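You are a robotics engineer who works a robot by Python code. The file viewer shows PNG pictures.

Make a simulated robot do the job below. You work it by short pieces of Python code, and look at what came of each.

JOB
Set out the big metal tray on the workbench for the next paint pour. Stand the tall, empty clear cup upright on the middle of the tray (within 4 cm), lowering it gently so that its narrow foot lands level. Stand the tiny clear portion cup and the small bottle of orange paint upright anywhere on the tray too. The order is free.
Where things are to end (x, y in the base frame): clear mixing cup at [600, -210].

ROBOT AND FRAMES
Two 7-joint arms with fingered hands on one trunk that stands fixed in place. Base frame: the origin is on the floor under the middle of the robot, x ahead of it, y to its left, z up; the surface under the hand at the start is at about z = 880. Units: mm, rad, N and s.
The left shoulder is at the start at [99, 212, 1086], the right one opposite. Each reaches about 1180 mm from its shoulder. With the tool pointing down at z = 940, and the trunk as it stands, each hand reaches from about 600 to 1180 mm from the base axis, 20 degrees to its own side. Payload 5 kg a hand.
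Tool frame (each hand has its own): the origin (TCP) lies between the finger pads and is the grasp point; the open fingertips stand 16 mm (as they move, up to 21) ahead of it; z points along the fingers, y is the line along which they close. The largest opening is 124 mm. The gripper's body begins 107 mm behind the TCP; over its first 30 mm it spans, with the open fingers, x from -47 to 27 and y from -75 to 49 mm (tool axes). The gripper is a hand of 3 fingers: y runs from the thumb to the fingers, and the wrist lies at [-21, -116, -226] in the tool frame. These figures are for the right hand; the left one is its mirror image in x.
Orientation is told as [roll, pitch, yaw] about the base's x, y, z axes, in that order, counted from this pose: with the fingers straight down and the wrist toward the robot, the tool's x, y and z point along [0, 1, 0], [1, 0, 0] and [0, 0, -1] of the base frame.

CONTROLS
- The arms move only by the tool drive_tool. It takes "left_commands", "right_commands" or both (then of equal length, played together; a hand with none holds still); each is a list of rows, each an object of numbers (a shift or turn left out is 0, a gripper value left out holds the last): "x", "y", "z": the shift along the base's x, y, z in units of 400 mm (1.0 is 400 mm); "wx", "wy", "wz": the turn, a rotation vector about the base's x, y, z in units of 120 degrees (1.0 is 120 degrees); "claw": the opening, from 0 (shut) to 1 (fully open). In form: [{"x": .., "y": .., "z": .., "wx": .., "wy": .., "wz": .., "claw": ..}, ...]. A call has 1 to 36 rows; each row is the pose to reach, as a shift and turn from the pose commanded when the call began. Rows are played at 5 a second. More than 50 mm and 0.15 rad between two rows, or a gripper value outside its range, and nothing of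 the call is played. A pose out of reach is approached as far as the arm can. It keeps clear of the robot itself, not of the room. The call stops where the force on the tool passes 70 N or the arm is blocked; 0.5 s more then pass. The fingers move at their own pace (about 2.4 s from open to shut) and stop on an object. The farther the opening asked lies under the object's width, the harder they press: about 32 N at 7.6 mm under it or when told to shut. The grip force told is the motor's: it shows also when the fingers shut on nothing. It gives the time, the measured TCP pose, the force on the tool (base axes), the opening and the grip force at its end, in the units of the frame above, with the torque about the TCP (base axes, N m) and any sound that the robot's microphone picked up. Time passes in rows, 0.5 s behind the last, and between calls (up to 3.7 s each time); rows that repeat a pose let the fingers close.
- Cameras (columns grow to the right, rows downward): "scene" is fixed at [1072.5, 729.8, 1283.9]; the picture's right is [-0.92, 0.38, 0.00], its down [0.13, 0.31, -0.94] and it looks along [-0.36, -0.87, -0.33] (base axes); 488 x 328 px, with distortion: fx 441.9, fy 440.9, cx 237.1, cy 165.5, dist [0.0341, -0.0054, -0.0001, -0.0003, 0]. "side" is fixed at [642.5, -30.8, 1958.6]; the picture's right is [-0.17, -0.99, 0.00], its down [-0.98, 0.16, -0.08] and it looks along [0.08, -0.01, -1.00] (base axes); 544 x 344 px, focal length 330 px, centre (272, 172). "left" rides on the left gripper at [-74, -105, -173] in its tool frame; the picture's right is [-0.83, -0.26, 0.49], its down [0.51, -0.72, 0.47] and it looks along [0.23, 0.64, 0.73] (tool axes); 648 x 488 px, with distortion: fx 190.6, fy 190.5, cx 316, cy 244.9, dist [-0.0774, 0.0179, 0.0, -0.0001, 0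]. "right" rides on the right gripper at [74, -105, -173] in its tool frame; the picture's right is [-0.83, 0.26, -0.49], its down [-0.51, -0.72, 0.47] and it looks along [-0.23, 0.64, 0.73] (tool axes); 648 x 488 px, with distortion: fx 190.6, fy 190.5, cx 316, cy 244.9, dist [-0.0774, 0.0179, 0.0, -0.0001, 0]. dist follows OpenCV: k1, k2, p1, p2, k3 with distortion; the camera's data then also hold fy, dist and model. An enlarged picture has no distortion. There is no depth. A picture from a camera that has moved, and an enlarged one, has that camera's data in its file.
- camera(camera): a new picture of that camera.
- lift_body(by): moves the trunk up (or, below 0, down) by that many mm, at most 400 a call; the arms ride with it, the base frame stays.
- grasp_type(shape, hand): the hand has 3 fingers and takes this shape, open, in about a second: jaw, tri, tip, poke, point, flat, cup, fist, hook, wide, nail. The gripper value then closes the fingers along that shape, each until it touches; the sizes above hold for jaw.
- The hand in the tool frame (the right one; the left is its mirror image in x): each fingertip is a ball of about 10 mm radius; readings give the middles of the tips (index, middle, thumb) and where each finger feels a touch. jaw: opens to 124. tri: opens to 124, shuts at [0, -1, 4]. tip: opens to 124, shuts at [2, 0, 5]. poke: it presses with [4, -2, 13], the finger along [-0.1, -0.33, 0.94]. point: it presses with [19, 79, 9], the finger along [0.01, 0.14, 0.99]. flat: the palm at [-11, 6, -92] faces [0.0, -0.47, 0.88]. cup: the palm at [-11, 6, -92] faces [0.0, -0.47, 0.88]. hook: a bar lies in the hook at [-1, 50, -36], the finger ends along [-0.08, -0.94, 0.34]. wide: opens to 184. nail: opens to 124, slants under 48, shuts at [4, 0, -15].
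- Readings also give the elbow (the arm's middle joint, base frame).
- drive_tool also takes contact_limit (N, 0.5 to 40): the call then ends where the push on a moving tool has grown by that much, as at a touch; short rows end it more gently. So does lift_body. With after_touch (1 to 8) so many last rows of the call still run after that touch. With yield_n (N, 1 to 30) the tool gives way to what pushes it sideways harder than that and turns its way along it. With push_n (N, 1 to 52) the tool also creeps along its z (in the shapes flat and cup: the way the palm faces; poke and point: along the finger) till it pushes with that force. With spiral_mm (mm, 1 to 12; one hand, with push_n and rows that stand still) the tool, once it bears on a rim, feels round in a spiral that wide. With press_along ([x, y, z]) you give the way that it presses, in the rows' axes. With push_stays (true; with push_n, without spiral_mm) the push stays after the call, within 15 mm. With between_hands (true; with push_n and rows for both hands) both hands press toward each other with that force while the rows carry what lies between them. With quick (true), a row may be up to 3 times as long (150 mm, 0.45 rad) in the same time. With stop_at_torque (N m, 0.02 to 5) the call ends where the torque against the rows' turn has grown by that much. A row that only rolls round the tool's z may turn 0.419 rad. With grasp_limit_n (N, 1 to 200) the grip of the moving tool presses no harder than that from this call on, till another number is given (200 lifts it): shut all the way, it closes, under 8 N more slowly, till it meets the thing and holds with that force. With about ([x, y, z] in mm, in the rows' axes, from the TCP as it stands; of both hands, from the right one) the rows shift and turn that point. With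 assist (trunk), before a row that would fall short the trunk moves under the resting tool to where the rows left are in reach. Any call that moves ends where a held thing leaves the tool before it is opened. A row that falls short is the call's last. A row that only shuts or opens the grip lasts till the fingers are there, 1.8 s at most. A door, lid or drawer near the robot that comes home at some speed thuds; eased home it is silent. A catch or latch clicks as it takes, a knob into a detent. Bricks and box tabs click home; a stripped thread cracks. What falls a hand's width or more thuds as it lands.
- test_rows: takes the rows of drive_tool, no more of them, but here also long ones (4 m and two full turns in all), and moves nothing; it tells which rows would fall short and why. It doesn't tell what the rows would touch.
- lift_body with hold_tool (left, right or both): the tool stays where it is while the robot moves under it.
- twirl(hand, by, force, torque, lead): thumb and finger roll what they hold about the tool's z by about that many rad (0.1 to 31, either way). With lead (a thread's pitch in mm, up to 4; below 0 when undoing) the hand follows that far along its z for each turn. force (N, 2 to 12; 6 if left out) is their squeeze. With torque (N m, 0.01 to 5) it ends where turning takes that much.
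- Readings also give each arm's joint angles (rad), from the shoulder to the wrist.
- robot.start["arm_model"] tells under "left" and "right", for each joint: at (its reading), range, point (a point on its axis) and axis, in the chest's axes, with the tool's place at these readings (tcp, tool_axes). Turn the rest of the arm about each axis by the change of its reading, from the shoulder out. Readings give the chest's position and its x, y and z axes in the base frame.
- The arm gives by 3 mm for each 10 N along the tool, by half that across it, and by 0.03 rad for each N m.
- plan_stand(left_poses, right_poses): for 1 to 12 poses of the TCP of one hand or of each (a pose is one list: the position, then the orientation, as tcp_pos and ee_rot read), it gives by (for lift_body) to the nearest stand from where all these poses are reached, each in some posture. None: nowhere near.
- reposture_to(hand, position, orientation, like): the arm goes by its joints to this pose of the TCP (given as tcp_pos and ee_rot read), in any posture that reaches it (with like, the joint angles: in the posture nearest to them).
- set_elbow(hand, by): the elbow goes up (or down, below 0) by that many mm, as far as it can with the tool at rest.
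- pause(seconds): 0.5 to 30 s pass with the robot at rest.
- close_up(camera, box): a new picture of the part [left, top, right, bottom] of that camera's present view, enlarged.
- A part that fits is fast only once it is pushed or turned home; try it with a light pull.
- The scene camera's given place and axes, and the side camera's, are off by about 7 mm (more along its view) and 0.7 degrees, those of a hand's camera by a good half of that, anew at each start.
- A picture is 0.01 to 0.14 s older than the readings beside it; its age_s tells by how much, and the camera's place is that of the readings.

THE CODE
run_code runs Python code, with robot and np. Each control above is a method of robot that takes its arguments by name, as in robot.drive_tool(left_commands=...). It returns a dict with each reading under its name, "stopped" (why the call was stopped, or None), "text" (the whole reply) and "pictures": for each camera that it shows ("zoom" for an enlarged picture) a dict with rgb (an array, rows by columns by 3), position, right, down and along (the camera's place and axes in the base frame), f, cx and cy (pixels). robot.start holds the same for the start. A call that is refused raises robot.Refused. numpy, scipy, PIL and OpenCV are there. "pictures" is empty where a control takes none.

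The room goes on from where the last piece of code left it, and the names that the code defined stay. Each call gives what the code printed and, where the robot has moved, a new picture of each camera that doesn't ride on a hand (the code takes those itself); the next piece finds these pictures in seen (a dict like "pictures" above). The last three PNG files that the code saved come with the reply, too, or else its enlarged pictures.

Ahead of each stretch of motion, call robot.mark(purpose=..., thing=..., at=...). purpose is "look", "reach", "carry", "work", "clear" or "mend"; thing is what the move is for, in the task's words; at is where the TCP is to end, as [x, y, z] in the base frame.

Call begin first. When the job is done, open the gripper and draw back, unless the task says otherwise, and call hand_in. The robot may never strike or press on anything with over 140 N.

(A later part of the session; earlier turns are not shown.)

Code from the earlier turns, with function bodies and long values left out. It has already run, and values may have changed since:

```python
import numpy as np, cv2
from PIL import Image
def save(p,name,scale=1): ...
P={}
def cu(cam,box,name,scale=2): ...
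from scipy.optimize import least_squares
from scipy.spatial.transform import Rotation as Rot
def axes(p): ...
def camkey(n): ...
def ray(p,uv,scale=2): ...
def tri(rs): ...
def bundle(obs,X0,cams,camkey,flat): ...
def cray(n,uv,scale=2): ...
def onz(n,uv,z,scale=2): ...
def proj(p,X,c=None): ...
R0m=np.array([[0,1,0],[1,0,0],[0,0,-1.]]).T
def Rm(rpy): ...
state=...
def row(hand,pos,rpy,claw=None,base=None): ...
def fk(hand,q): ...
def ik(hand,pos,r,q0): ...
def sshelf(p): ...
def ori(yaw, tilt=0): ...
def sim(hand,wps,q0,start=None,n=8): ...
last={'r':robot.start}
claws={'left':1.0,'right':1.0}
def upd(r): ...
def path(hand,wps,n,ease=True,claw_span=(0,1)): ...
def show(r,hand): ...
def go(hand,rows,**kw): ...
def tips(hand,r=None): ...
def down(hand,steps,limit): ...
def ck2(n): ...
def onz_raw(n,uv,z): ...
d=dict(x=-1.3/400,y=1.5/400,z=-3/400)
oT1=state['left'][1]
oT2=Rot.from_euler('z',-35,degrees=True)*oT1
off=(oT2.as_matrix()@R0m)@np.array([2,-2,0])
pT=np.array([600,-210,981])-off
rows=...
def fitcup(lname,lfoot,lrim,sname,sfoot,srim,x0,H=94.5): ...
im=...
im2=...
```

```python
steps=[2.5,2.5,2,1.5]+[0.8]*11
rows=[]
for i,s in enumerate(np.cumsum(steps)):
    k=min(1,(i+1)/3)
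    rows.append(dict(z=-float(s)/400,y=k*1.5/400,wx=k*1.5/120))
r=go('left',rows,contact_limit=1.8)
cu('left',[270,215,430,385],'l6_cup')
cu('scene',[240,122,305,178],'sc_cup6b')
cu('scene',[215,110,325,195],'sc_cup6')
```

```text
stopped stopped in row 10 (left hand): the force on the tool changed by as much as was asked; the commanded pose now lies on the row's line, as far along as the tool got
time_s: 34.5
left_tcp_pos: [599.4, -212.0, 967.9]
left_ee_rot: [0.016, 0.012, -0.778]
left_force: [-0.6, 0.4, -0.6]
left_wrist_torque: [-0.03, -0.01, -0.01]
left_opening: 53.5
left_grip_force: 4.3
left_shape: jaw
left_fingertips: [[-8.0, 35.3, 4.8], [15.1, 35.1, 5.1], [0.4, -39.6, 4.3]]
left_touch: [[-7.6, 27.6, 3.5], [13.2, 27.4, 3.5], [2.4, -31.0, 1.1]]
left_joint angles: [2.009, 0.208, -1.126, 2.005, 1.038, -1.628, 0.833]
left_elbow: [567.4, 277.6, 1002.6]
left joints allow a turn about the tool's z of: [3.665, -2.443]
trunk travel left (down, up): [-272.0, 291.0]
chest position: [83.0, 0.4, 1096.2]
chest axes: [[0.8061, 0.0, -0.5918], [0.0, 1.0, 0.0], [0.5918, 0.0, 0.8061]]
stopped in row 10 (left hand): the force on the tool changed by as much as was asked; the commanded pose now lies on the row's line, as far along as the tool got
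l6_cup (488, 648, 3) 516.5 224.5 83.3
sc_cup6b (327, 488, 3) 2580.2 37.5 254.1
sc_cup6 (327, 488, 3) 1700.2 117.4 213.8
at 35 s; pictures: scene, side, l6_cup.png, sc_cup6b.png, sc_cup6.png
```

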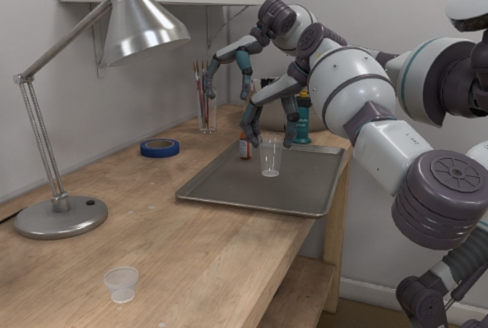

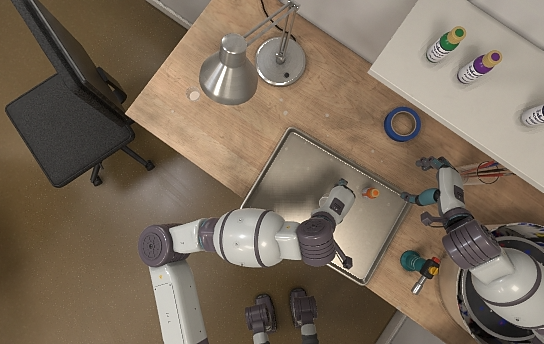

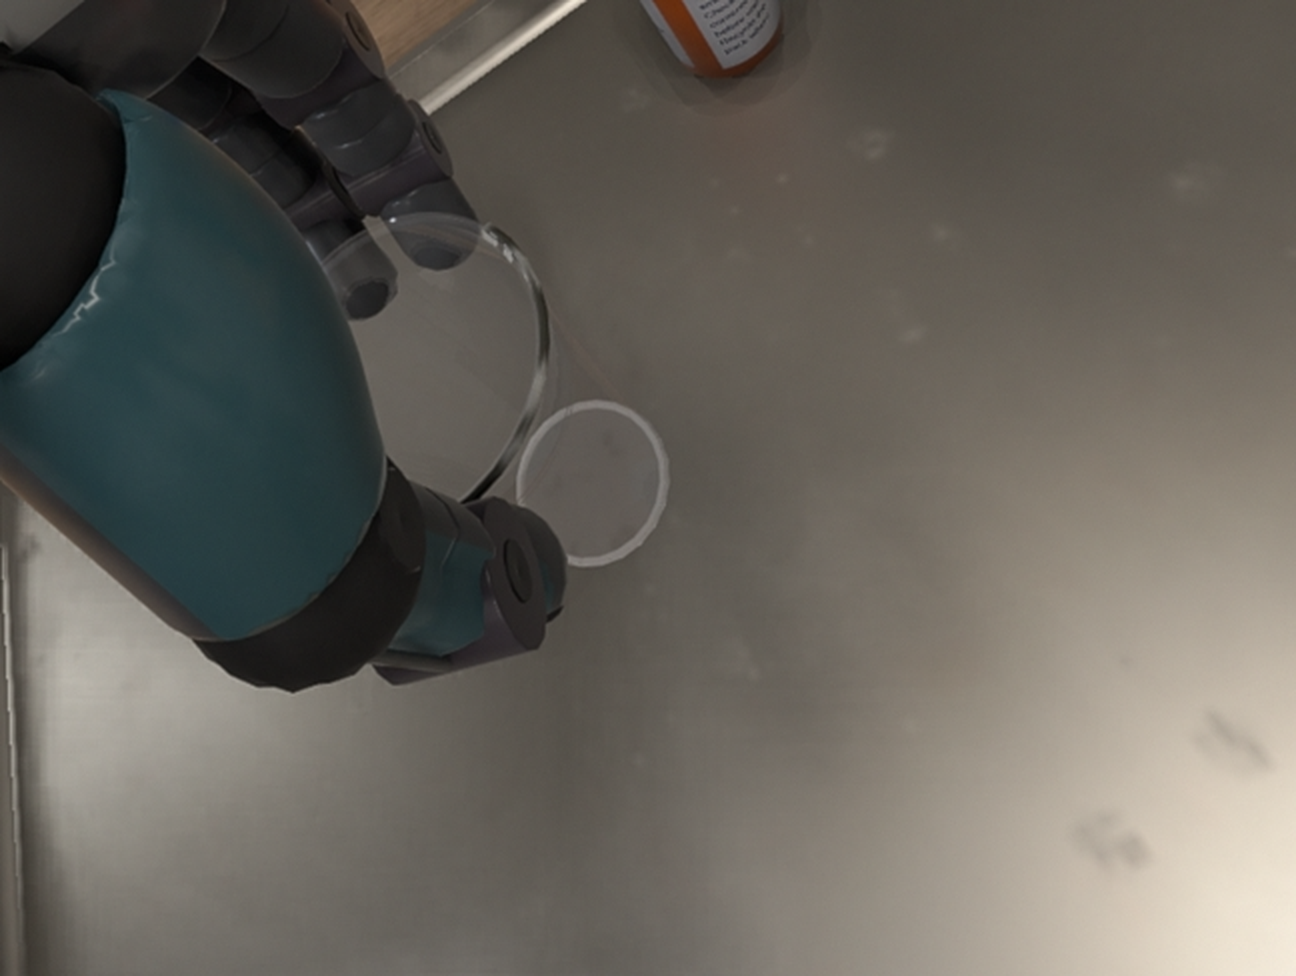

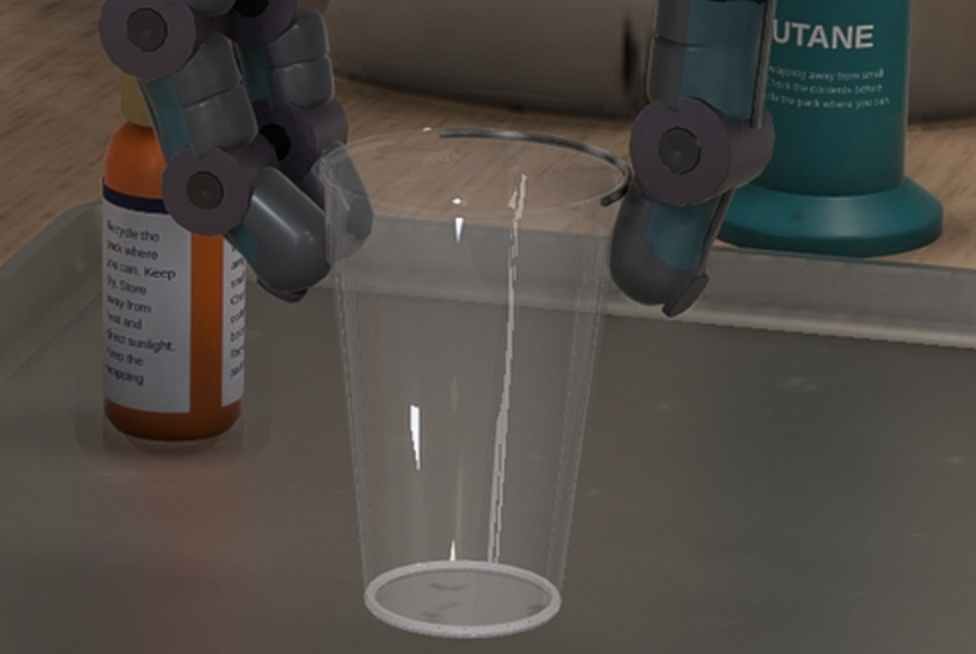

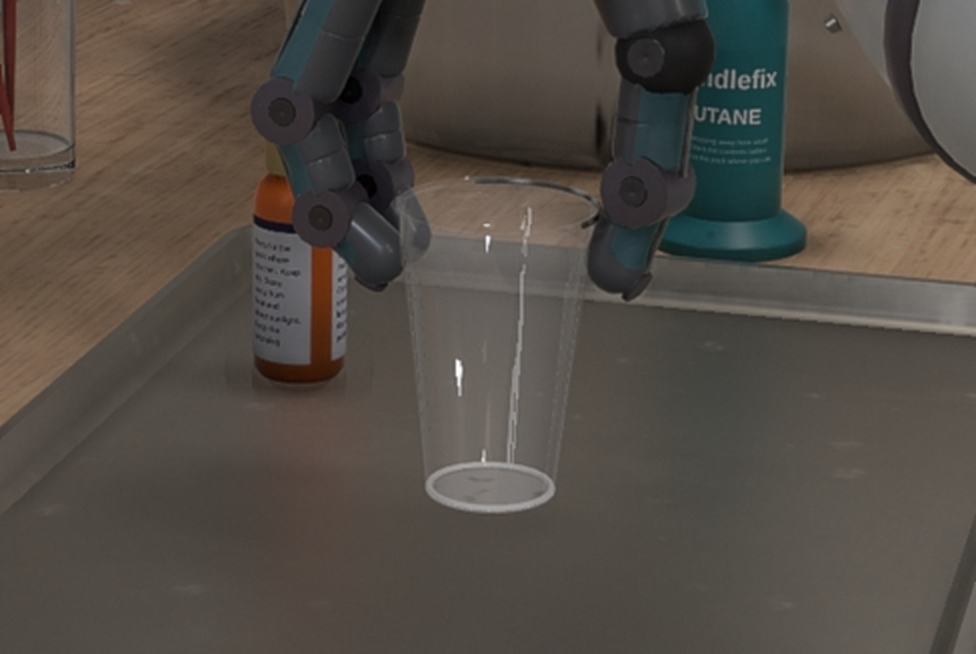

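```python
robot.mark(purpose='clear',thing='tall clear mixing cup',at=[625,-180,1030])
p,o=state['left'];claws['left']=0.76
rows,poses=path('left',[(p+[0,0,42],o),([625,-180,1030],ori(-42))],7)
rows=[dict(claw=0.76)]+rows
r=go('left',rows)
cu('scene',[215,110,325,195],'sc_cup7')
cu('scene',[85,245,165,320],'sc_small')
cu('side',[160,70,230,120],'sd_small')
```

```text
max step 18.0 0.021
stopped None
time_s: 37.9
left_tcp_pos: [624.2, -180.1, 1030.2]
left_ee_rot: [0.003, 0.004, -0.74]
left_force: [-0.5, -0.2, -0.4]
left_wrist_torque: [0.0, -0.02, -0.02]
left_opening: 94.7
left_grip_force: 0.0
left_shape: jaw
left_fingertips: [[-9.0, 56.6, 4.9], [15.0, 57.7, 5.0], [0.0, -57.7, 4.3]]
left_joint angles: [2.108, 0.271, -1.082, 1.965, 1.155, -1.62, 0.82]
left_elbow: [569.4, 310.2, 1055.4]
left joints allow a turn about the tool's z of: [3.491, -2.443]
trunk travel left (down, up): [-272.0, 291.0]
chest position: [81.9, -0.1, 1096.9]
chest axes: [[0.8068, 0.0001, -0.5909], [-0.0001, 1.0, 0.0002], [0.5909, -0.0001, 0.8068]]
sc_cup7 (327, 488, 3) 1700.2 117.4 213.8
sc_small (327, 488, 3) 1935.1 732.2 -347.3
sd_small (344, 544, 3) 2268.2 801.8 701.8
at 38 s; pictures: scene, side, sc_cup7.png, sc_small.png, sd_small.png
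```

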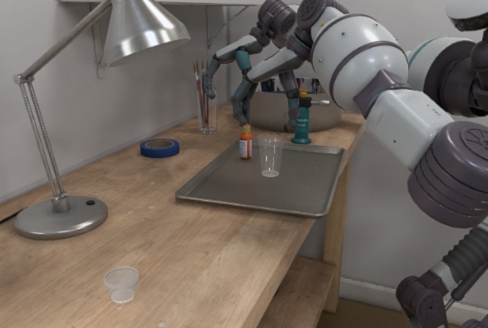

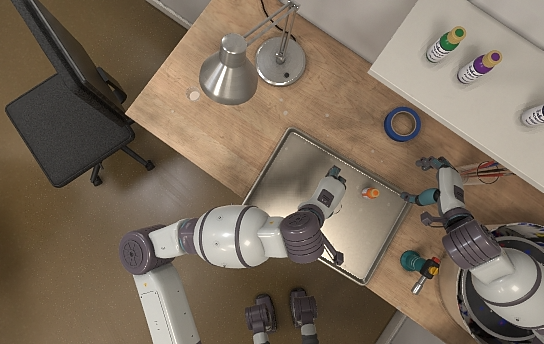

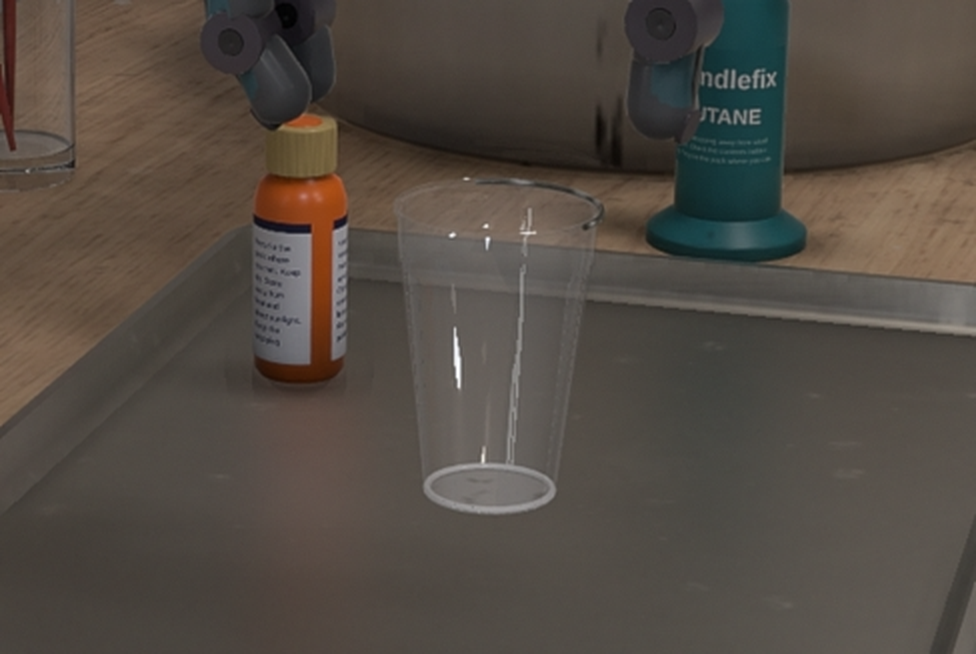

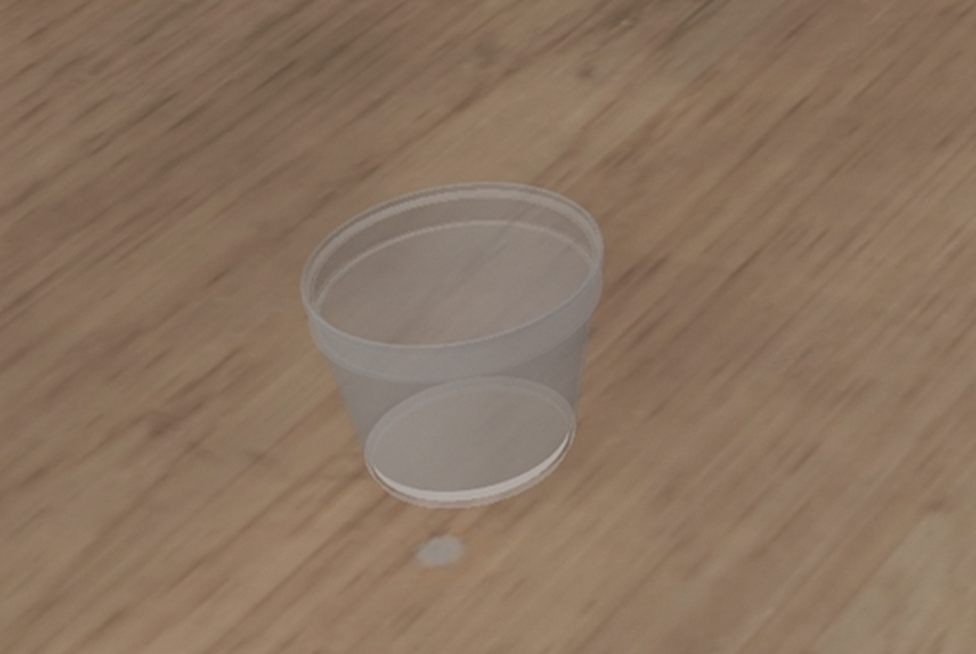

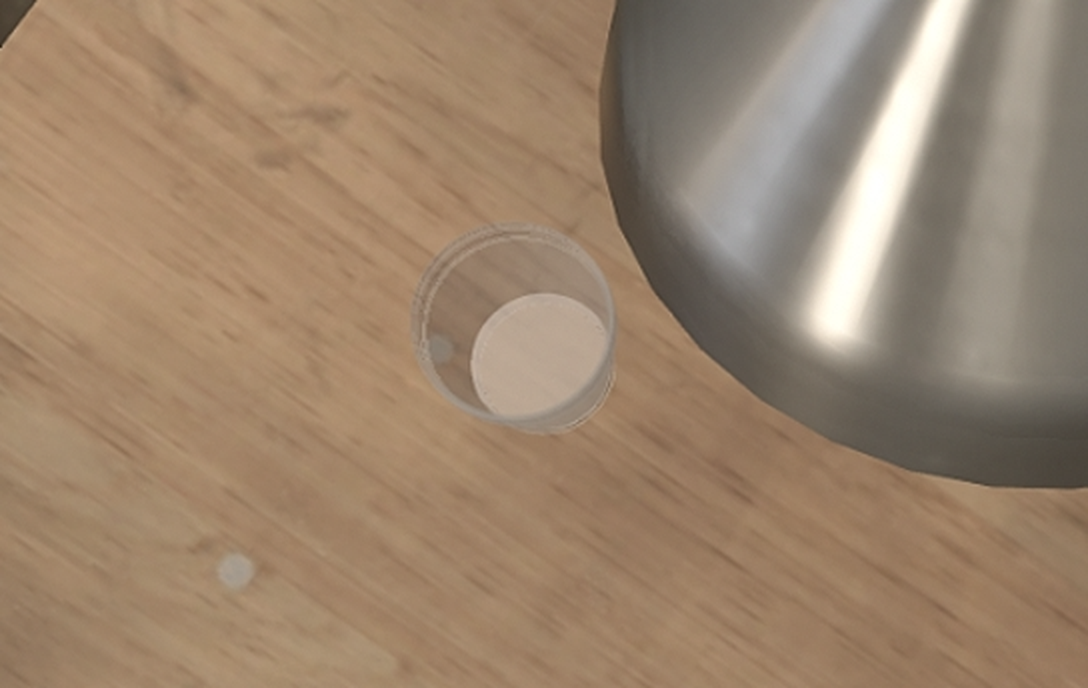

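```python
oS=ori(-25)
rows,poses=path('left',[([790,65,992],ori(-35),0.7),([935,150,968],ori(-28),0.66),([1014,156,952],oS,0.65)],19)
sh0=np.array([930,12,1216.])
q=last['r']['left_joint angles']
for p,rr in poses[3::3]:
    q,e=ik('left',p,rr,q);_,A,pts,_=fk('left',q);cam=p+A@[-74,-105,-173]
    print(p.round(),'wrist-shade',np.linalg.norm((pts[5]-sh0)[:2]).round(),'cam-shade',np.linalg.norm(cam-sh0).round(),'elbow',pts[3].round())
print(robot.test_rows(left_commands=rows)['text'])
robot.mark(purpose='reach',thing='tiny clear portion cup',at=[1019,154,908])
r=go('left',rows)
cu('left',[270,215,430,385],'l1_small')
cu('scene',[60,200,200,320],'sc_small1')
cu('side',[150,60,240,130],'sd_small1')
```

```text
max step 36.7 0.027
[ 660.  -99. 1020.] wrist-shade 344.0 cam-shade 410.0 elbow [ 544.  382. 1040.]
[ 718.  -11. 1007.] wrist-shade 297.0 cam-shade 343.0 elbow [ 512.  447. 1025.]
[786.  61. 993.] wrist-shade 263.0 cam-shade 282.0 elbow [ 491.  478. 1018.]
[869. 125. 979.] wrist-shade 242.0 cam-shade 225.0 elbow [ 490.  480. 1018.]
[962. 153. 963.] wrist-shade 221.0 cam-shade 175.0 elbow [ 516.  439. 1027.]
[1014.  156.  952.] wrist-shade 213.0 cam-shade 157.0 elbow [ 536.  400. 1037.]
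every row is in reach
left fingertips at the last pose, as now bent (base frame): [[1063.0, 125.0, 948.0], [1073.0, 146.0, 948.0], [962.0, 181.0, 949.0]]
stopped None
time_s: 42.0
left_tcp_pos: [1016.5, 154.1, 952.4]
left_ee_rot: [-0.001, 0.003, -0.431]
left_force: [0.1, -0.8, -0.6]
left_wrist_torque: [-0.03, -0.02, -0.01]
left_opening: 81.2
left_grip_force: 0.1
left_shape: jaw
left_fingertips: [[-7.3, 50.4, 5.2], [15.1, 51.5, 5.5], [-0.3, -50.8, 4.4]]
left_joint angles: [2.049, 0.464, -1.007, 1.084, 1.148, -1.286, 0.079]
left_elbow: [540.0, 399.1, 1036.0]
left joints allow a turn about the tool's z of: [0.873, -1.92]
trunk travel left (down, up): [-272.0, 291.0]
chest position: [83.9, 1.0, 1096.2]
chest axes: [[0.8062, 0.0, -0.5916], [0.0, 1.0, 0.0001], [0.5916, -0.0001, 0.8062]]
l1_small (488, 648, 3) 516.5 224.5 83.3
sc_small1 (327, 488, 3) 1208.0 534.9 -94.0
sd_small1 (344, 544, 3) 1620.1 650.4 550.4
at 42 s; pictures: scene, side, l1_small.png, sc_small1.png, sd_small1.png
```

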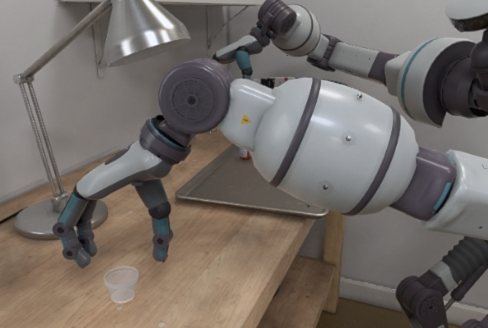

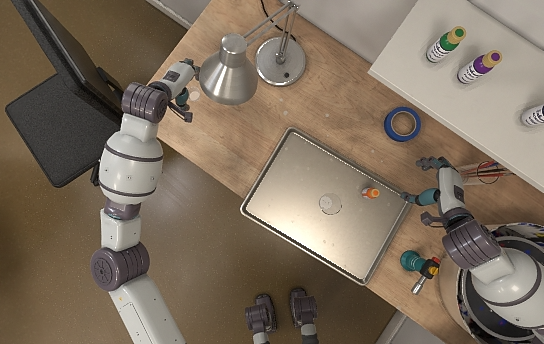

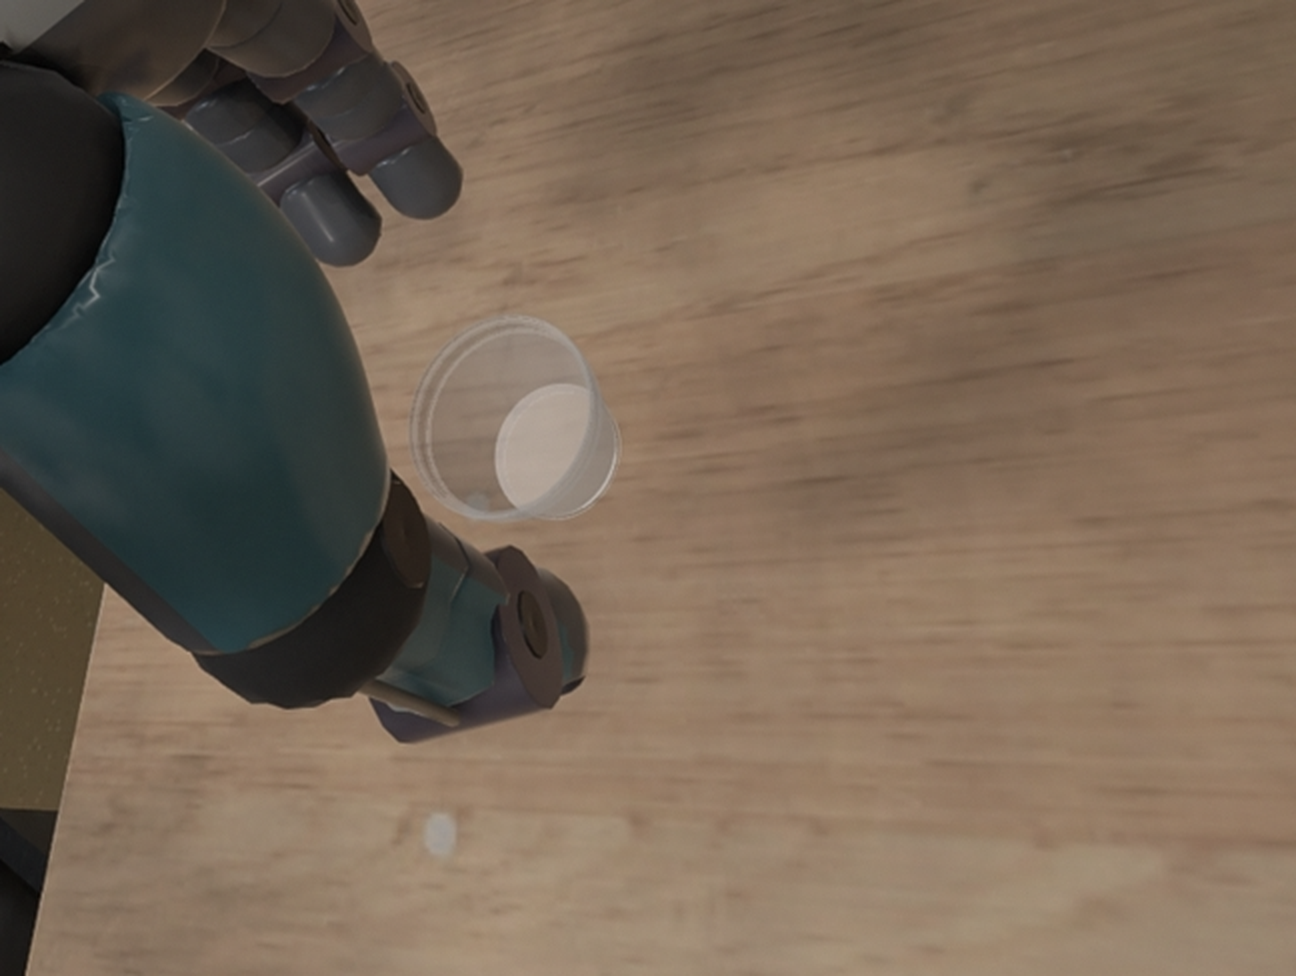

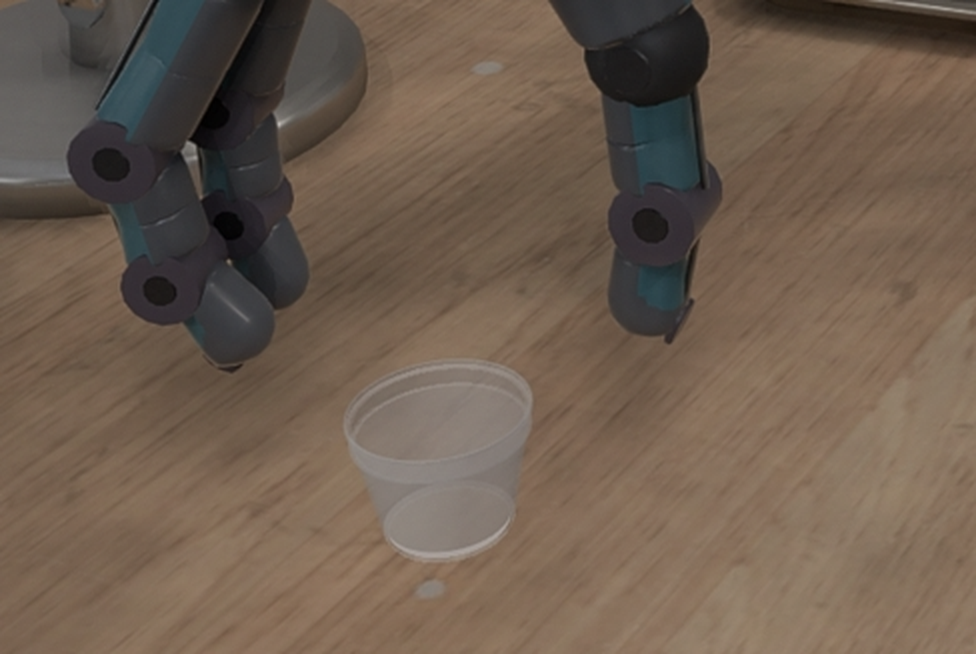

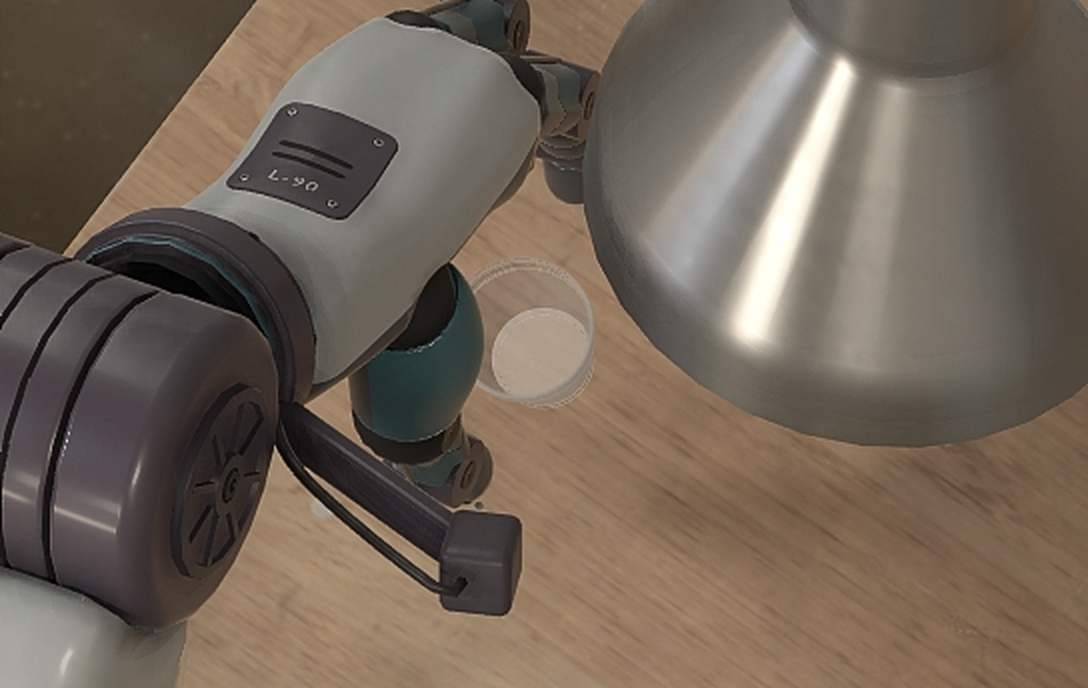

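```python
fx=tri([cray('sd_small1',(543,357)),cray('sc_small1',(450,521))]);print(fx)
print('left',onz_raw('l1_small',(558,452),887).round(1),onz_raw('l1_small',(506,418),920).round(1))
print(tri([cray('sd_small1',(522,331)),cray('sc_small1',(438,411)),ray(P['l1_small'],(506,418))]))
gS=np.array([1020.7,153.8,908.])
assert np.linalg.norm(fx[0][:2]-[1020.5,157.4])<3
rows,poses=path('left',[(gS,oS)],6)
rows+=[rows[-1]]
r=go('left',rows)
cu('left',[270,215,430,385],'l2_small')
cu('scene',[60,200,200,320],'sc_small2')
```

```text
(array([1020.40920181,  157.47789846,  887.5041029 ]), [0.4, 0.4])
left [1020.2  154.2  887. ] [1018.   153.8  920. ]
(array([1019.21338812,  155.42206534,  919.74621244]), [1.8, 0.9, 1.8])
max step 8.9 0.001
stopped None
time_s: 43.6
left_tcp_pos: [1019.3, 157.1, 907.7]
left_ee_rot: [-0.001, 0.001, -0.437]
left_force: [0.4, -0.9, -0.4]
left_wrist_torque: [0.01, -0.02, 0.01]
left_opening: 81.2
left_grip_force: 0.1
left_shape: jaw
left_fingertips: [[-7.3, 50.4, 5.2], [15.1, 51.5, 5.5], [-0.3, -50.8, 4.4]]
left_joint angles: [2.004, 0.471, -1.028, 1.082, 1.147, -1.227, 0.065]
left_elbow: [534.9, 401.8, 1013.9]
left joints allow a turn about the tool's z of: [0.873, -1.92]
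trunk travel left (down, up): [-272.0, 291.0]
chest position: [83.9, 1.2, 1096.2]
chest axes: [[0.8062, 0.0, -0.5916], [0.0, 1.0, -0.0001], [0.5916, 0.0, 0.8062]]
l2_small (488, 648, 3) 516.5 224.5 83.3
sc_small2 (327, 488, 3) 1208.0 534.9 -94.0
at 44 s; pictures: scene, side, l2_small.png, sc_small2.png
```

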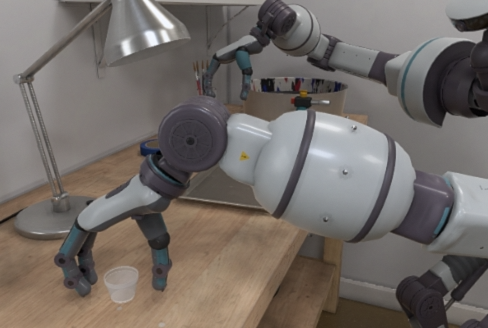

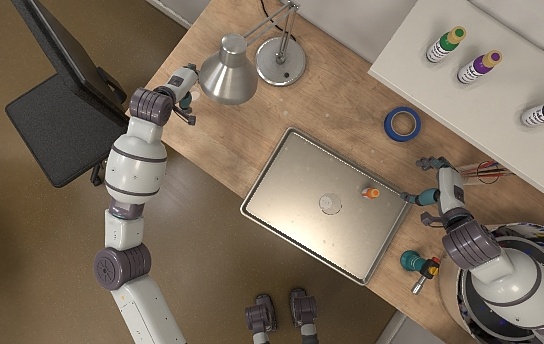

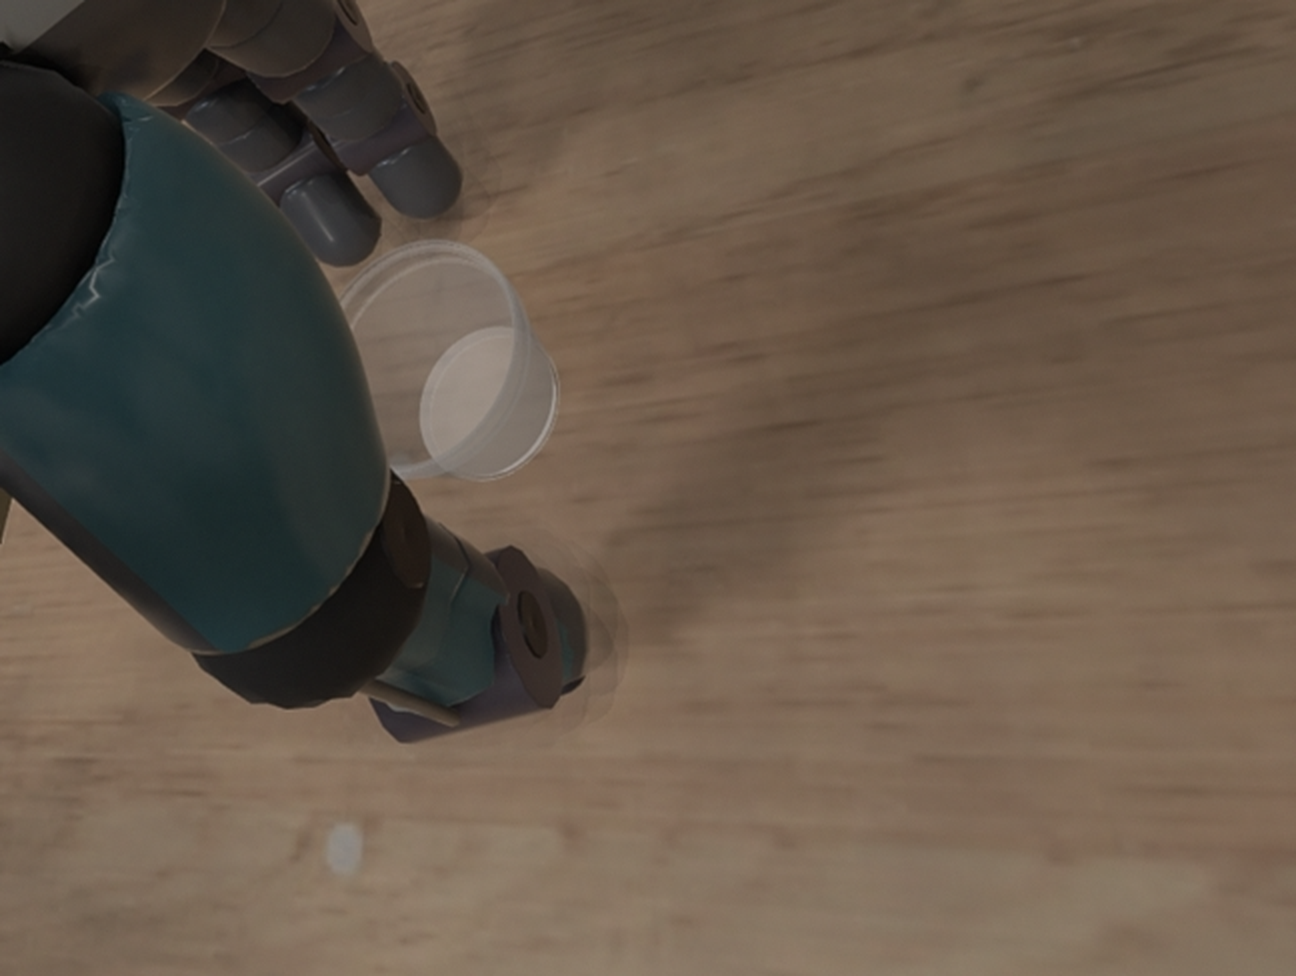

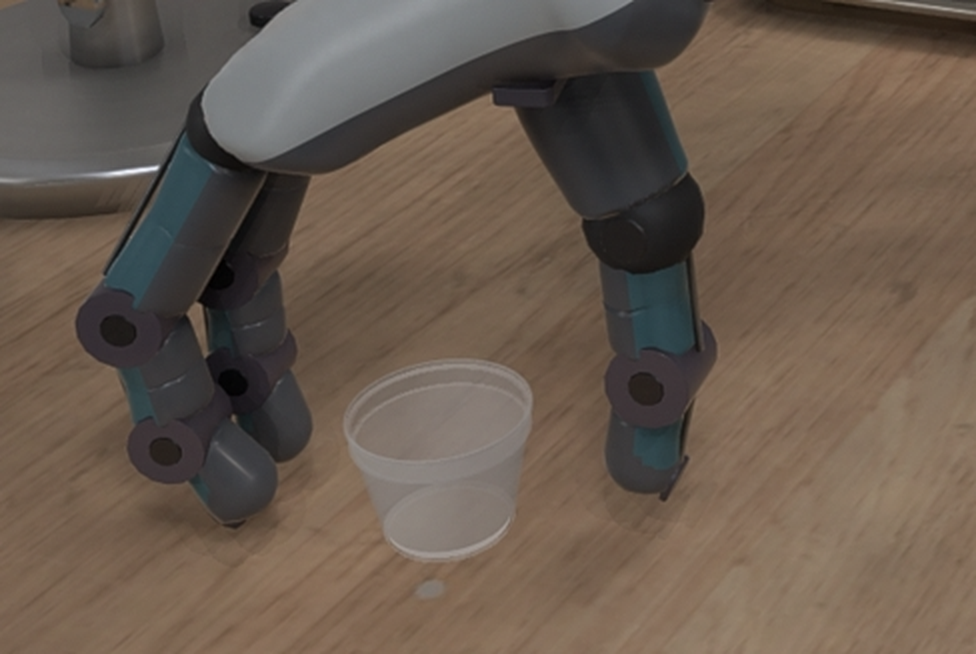

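```python
p,o=state['left'];A=o.as_matrix()@R0m
print('in tool',(A.T@(onz_raw('l2_small',(489,403),887)-p)).round(1))
d=dict(x=0.6/400,y=-2.2/400)
r=go('left',[dict(d,claw=0.52)]+[dict(d,claw=0.0)]*3,grasp_limit_n=3.5)
cu('left',[270,215,430,385],'l3_small')
cu('scene',[60,200,200,320],'sc_small3')
```

```text
in tool [-3.2  0.6 20.7]
stopped None
time_s: 45.9
left_tcp_pos: [1019.4, 154.3, 907.3]
left_ee_rot: [-0.001, -0.001, -0.437]
left_force: [-0.8, 0.5, 0.9]
left_mean force: [0.29, 0.05, 0.12]
left_wrist_torque: [0.0, 0.0, -0.02]
left_opening: 35.3
left_grip_force: 3.0
left_shape: jaw
left_fingertips: [[-7.8, 25.3, 4.6], [14.8, 26.0, 4.1], [0.4, -30.8, 4.3]]
left_touch: [[-6.1, 16.7, 3.1], [13.3, 18.1, 3.5], [1.8, -22.8, 2.4]]
left_joint angles: [2.005, 0.468, -1.028, 1.082, 1.143, -1.227, 0.068]
left_elbow: [534.0, 398.8, 1015.5]
left joints allow a turn about the tool's z of: [0.873, -1.92]
trunk travel left (down, up): [-272.0, 291.0]
chest position: [83.8, 1.1, 1096.2]
chest axes: [[0.8062, 0.0, -0.5916], [0.0, 1.0, 0.0], [0.5916, 0.0, 0.8062]]
l3_small (488, 648, 3) 516.5 224.5 83.3
sc_small3 (327, 488, 3) 1208.0 534.9 -94.0
at 46 s; pictures: scene, side, l3_small.png, sc_small3.png
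```

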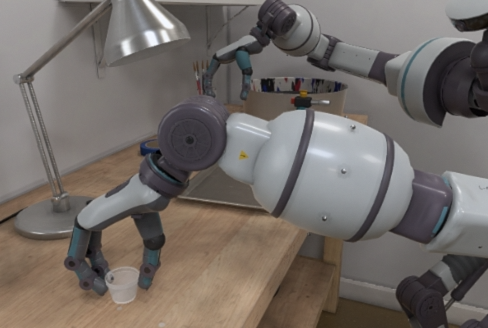

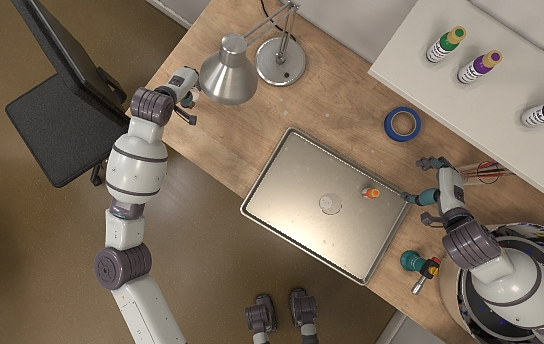

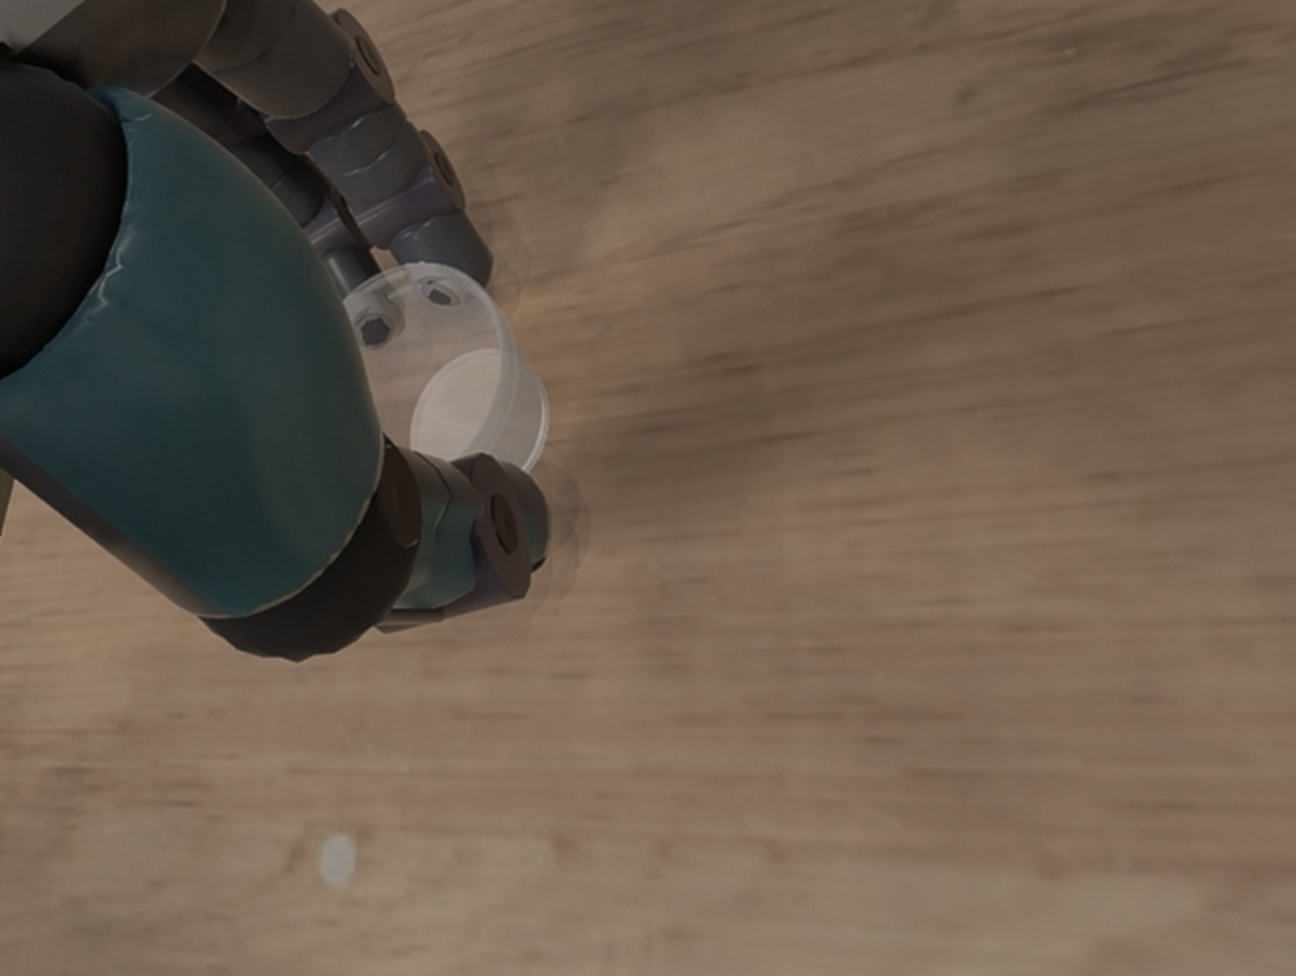

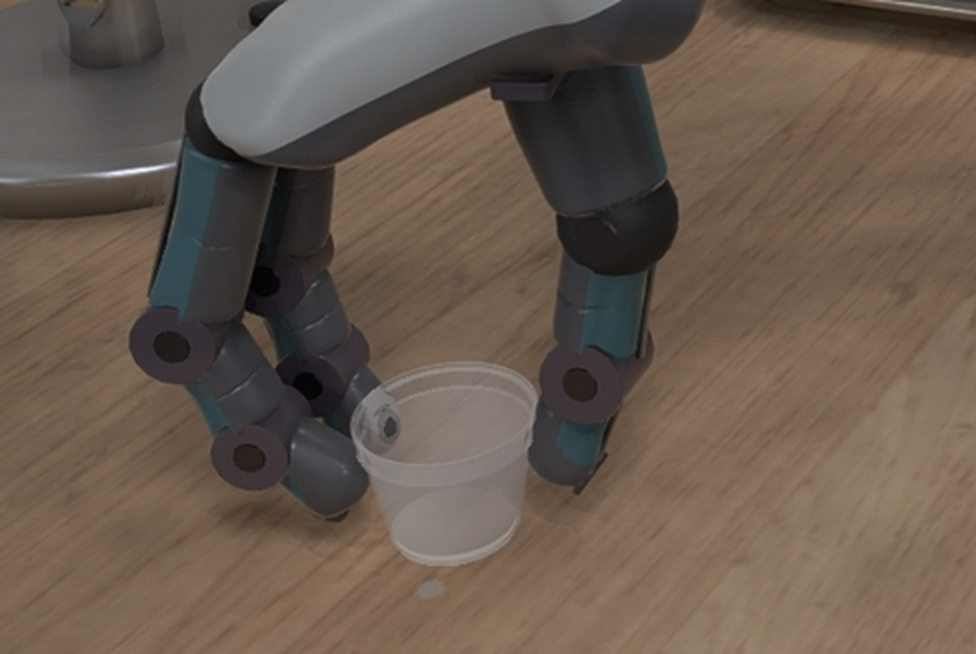

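```python
p,o=state['left'];zgS=p[2]
Z=lambda a:Rot.from_euler('z',a,degrees=True)*o
rows,poses=path('left',[(p+[-4,0,22],o),([940,145,953],Z(-3)),([795,45,955],Z(-10)),([718,-105,944],Z(-15)),([710,-122,920],Z(-15))],22)
print(robot.test_rows(left_commands=rows)['text'])
robot.mark(purpose='carry',thing='tiny clear portion cup',at=[710,-122,910])
r=go('left',rows)
cu('left',[270,215,430,385],'l4_small')
cu('scene',[185,150,275,215],'sc_small4')
```

```text
max step 29.8 0.021
every row is in reach
left fingertips at the last pose, as now bent (base frame): [[724.0, -144.0, 916.0], [740.0, -127.0, 917.0], [687.0, -102.0, 917.0]]
stopped None
time_s: 50.8
left_tcp_pos: [709.6, -121.9, 919.7]
left_ee_rot: [0.001, -0.002, -0.698]
left_force: [0.5, 0.0, -0.2]
left_wrist_torque: [0.0, 0.0, -0.05]
left_opening: 33.8
left_grip_force: 3.5
left_shape: jaw
left_fingertips: [[-8.3, 24.2, 4.7], [15.9, 24.5, 4.3], [0.4, -30.8, 4.3]]
left_touch: [[-6.2, 17.1, 3.0], [14.4, 16.7, 2.8], [2.5, -22.3, 2.3]]
left_joint angles: [1.941, 0.401, -1.126, 1.909, 1.026, -1.463, 0.667]
left_elbow: [540.2, 367.4, 979.5]
left joints allow a turn about the tool's z of: [3.491, -2.443]
trunk travel left (down, up): [-272.0, 291.0]
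chest position: [83.0, -0.2, 1095.2]
chest axes: [[0.8059, 0.0, -0.5921], [0.0, 1.0, 0.0], [0.5921, 0.0, 0.8059]]
l4_small (488, 648, 3) 516.5 224.5 83.3
sc_small4 (327, 488, 3) 2222.7 279.5 77.8
at 51 s; pictures: scene, side, l4_small.png, sc_small4.png
```

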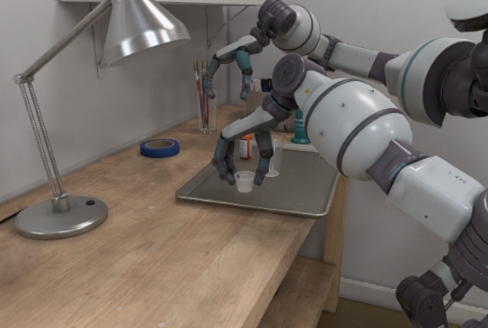

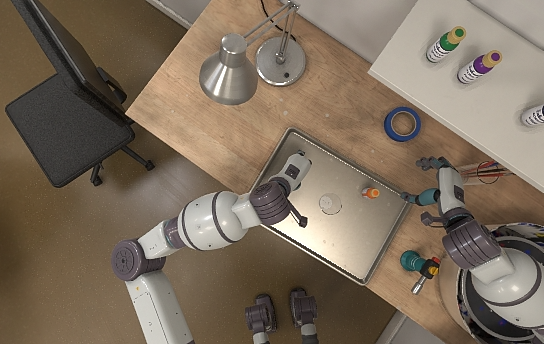

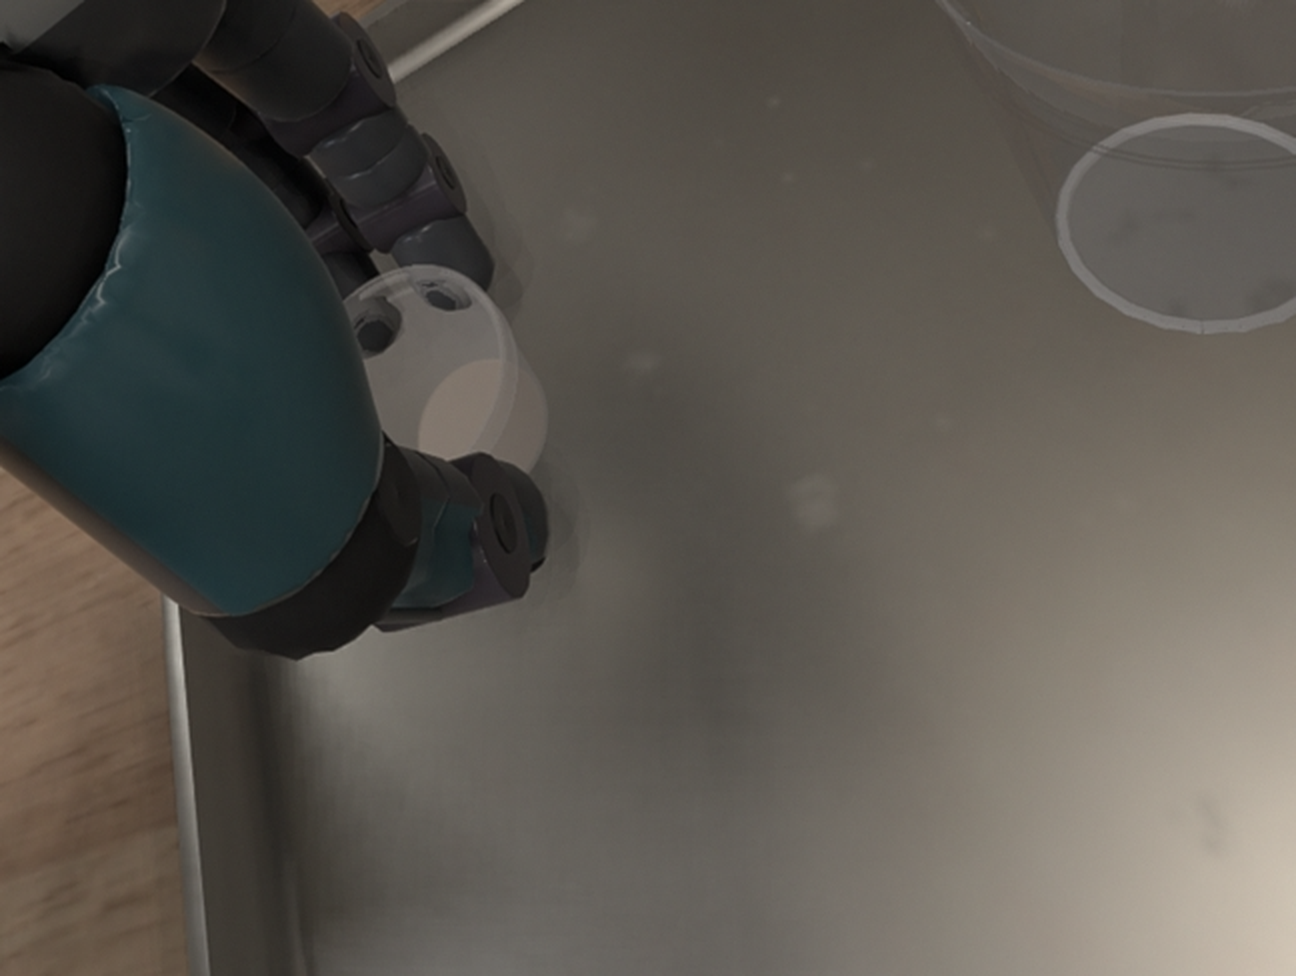

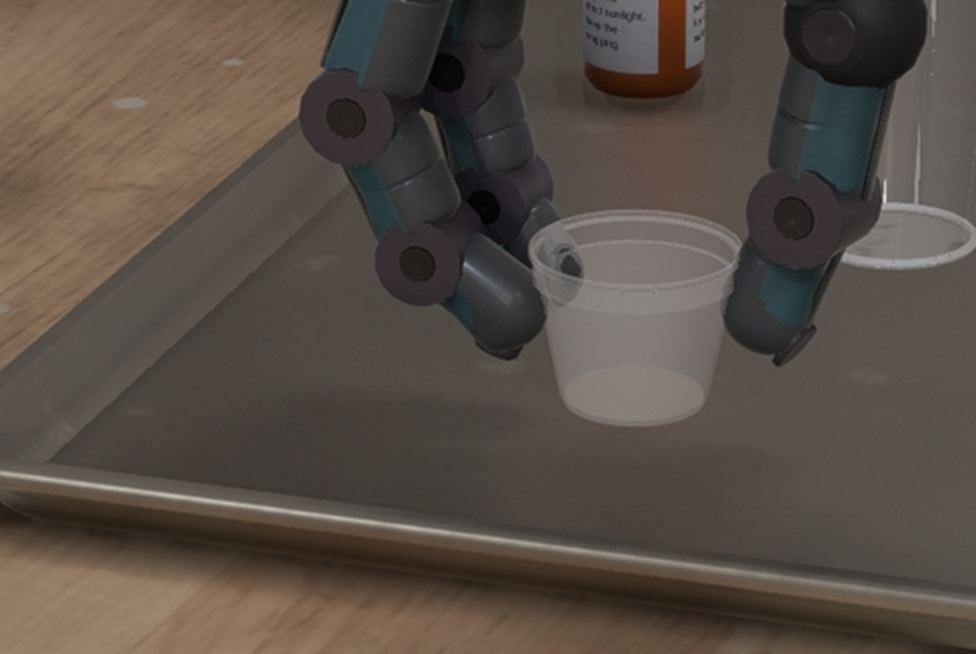

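```python
r=down('left',[2.5,2.5,1.5,1]+[0.8]*8,1.8)
cu('left',[270,215,430,385],'l5_small')
cu('scene',[185,150,275,215],'sc_small5')
```

```text
stopped stopped in row 11 (left hand): the force on the tool changed by as much as was asked; the commanded pose now lies on the row's line, as far along as the tool got
time_s: 53.4
left_tcp_pos: [709.5, -121.3, 909.0]
left_ee_rot: [0.001, -0.002, -0.698]
left_force: [-0.3, -0.1, 0.3]
left_wrist_torque: [0.02, 0.01, -0.01]
left_opening: 33.6
left_grip_force: 3.6
left_shape: jaw
left_fingertips: [[-8.3, 24.2, 4.7], [15.9, 24.5, 4.3], [-0.7, -29.6, 3.6]]
left_touch: [[-5.3, 16.3, 3.2], [14.0, 16.6, 2.6], [1.5, -22.2, 1.7]]
left_joint angles: [1.927, 0.405, -1.131, 1.911, 1.012, -1.452, 0.665]
left_elbow: [538.3, 369.1, 972.0]
left joints allow a turn about the tool's z of: [3.491, -2.443]
trunk travel left (down, up): [-272.0, 292.0]
chest position: [83.1, -0.2, 1095.2]
chest axes: [[0.8058, 0.0, -0.5921], [0.0, 1.0, 0.0], [0.5921, 0.0, 0.8058]]
stopped in row 11 (left hand): the force on the tool changed by as much as was asked; the commanded pose now lies on the row's line, as far along as the tool got
l5_small (488, 648, 3) 516.5 224.5 83.3
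sc_small5 (327, 488, 3) 2222.7 279.5 77.8
at 53 s; pictures: scene, side, l5_small.png, sc_small5.png
```

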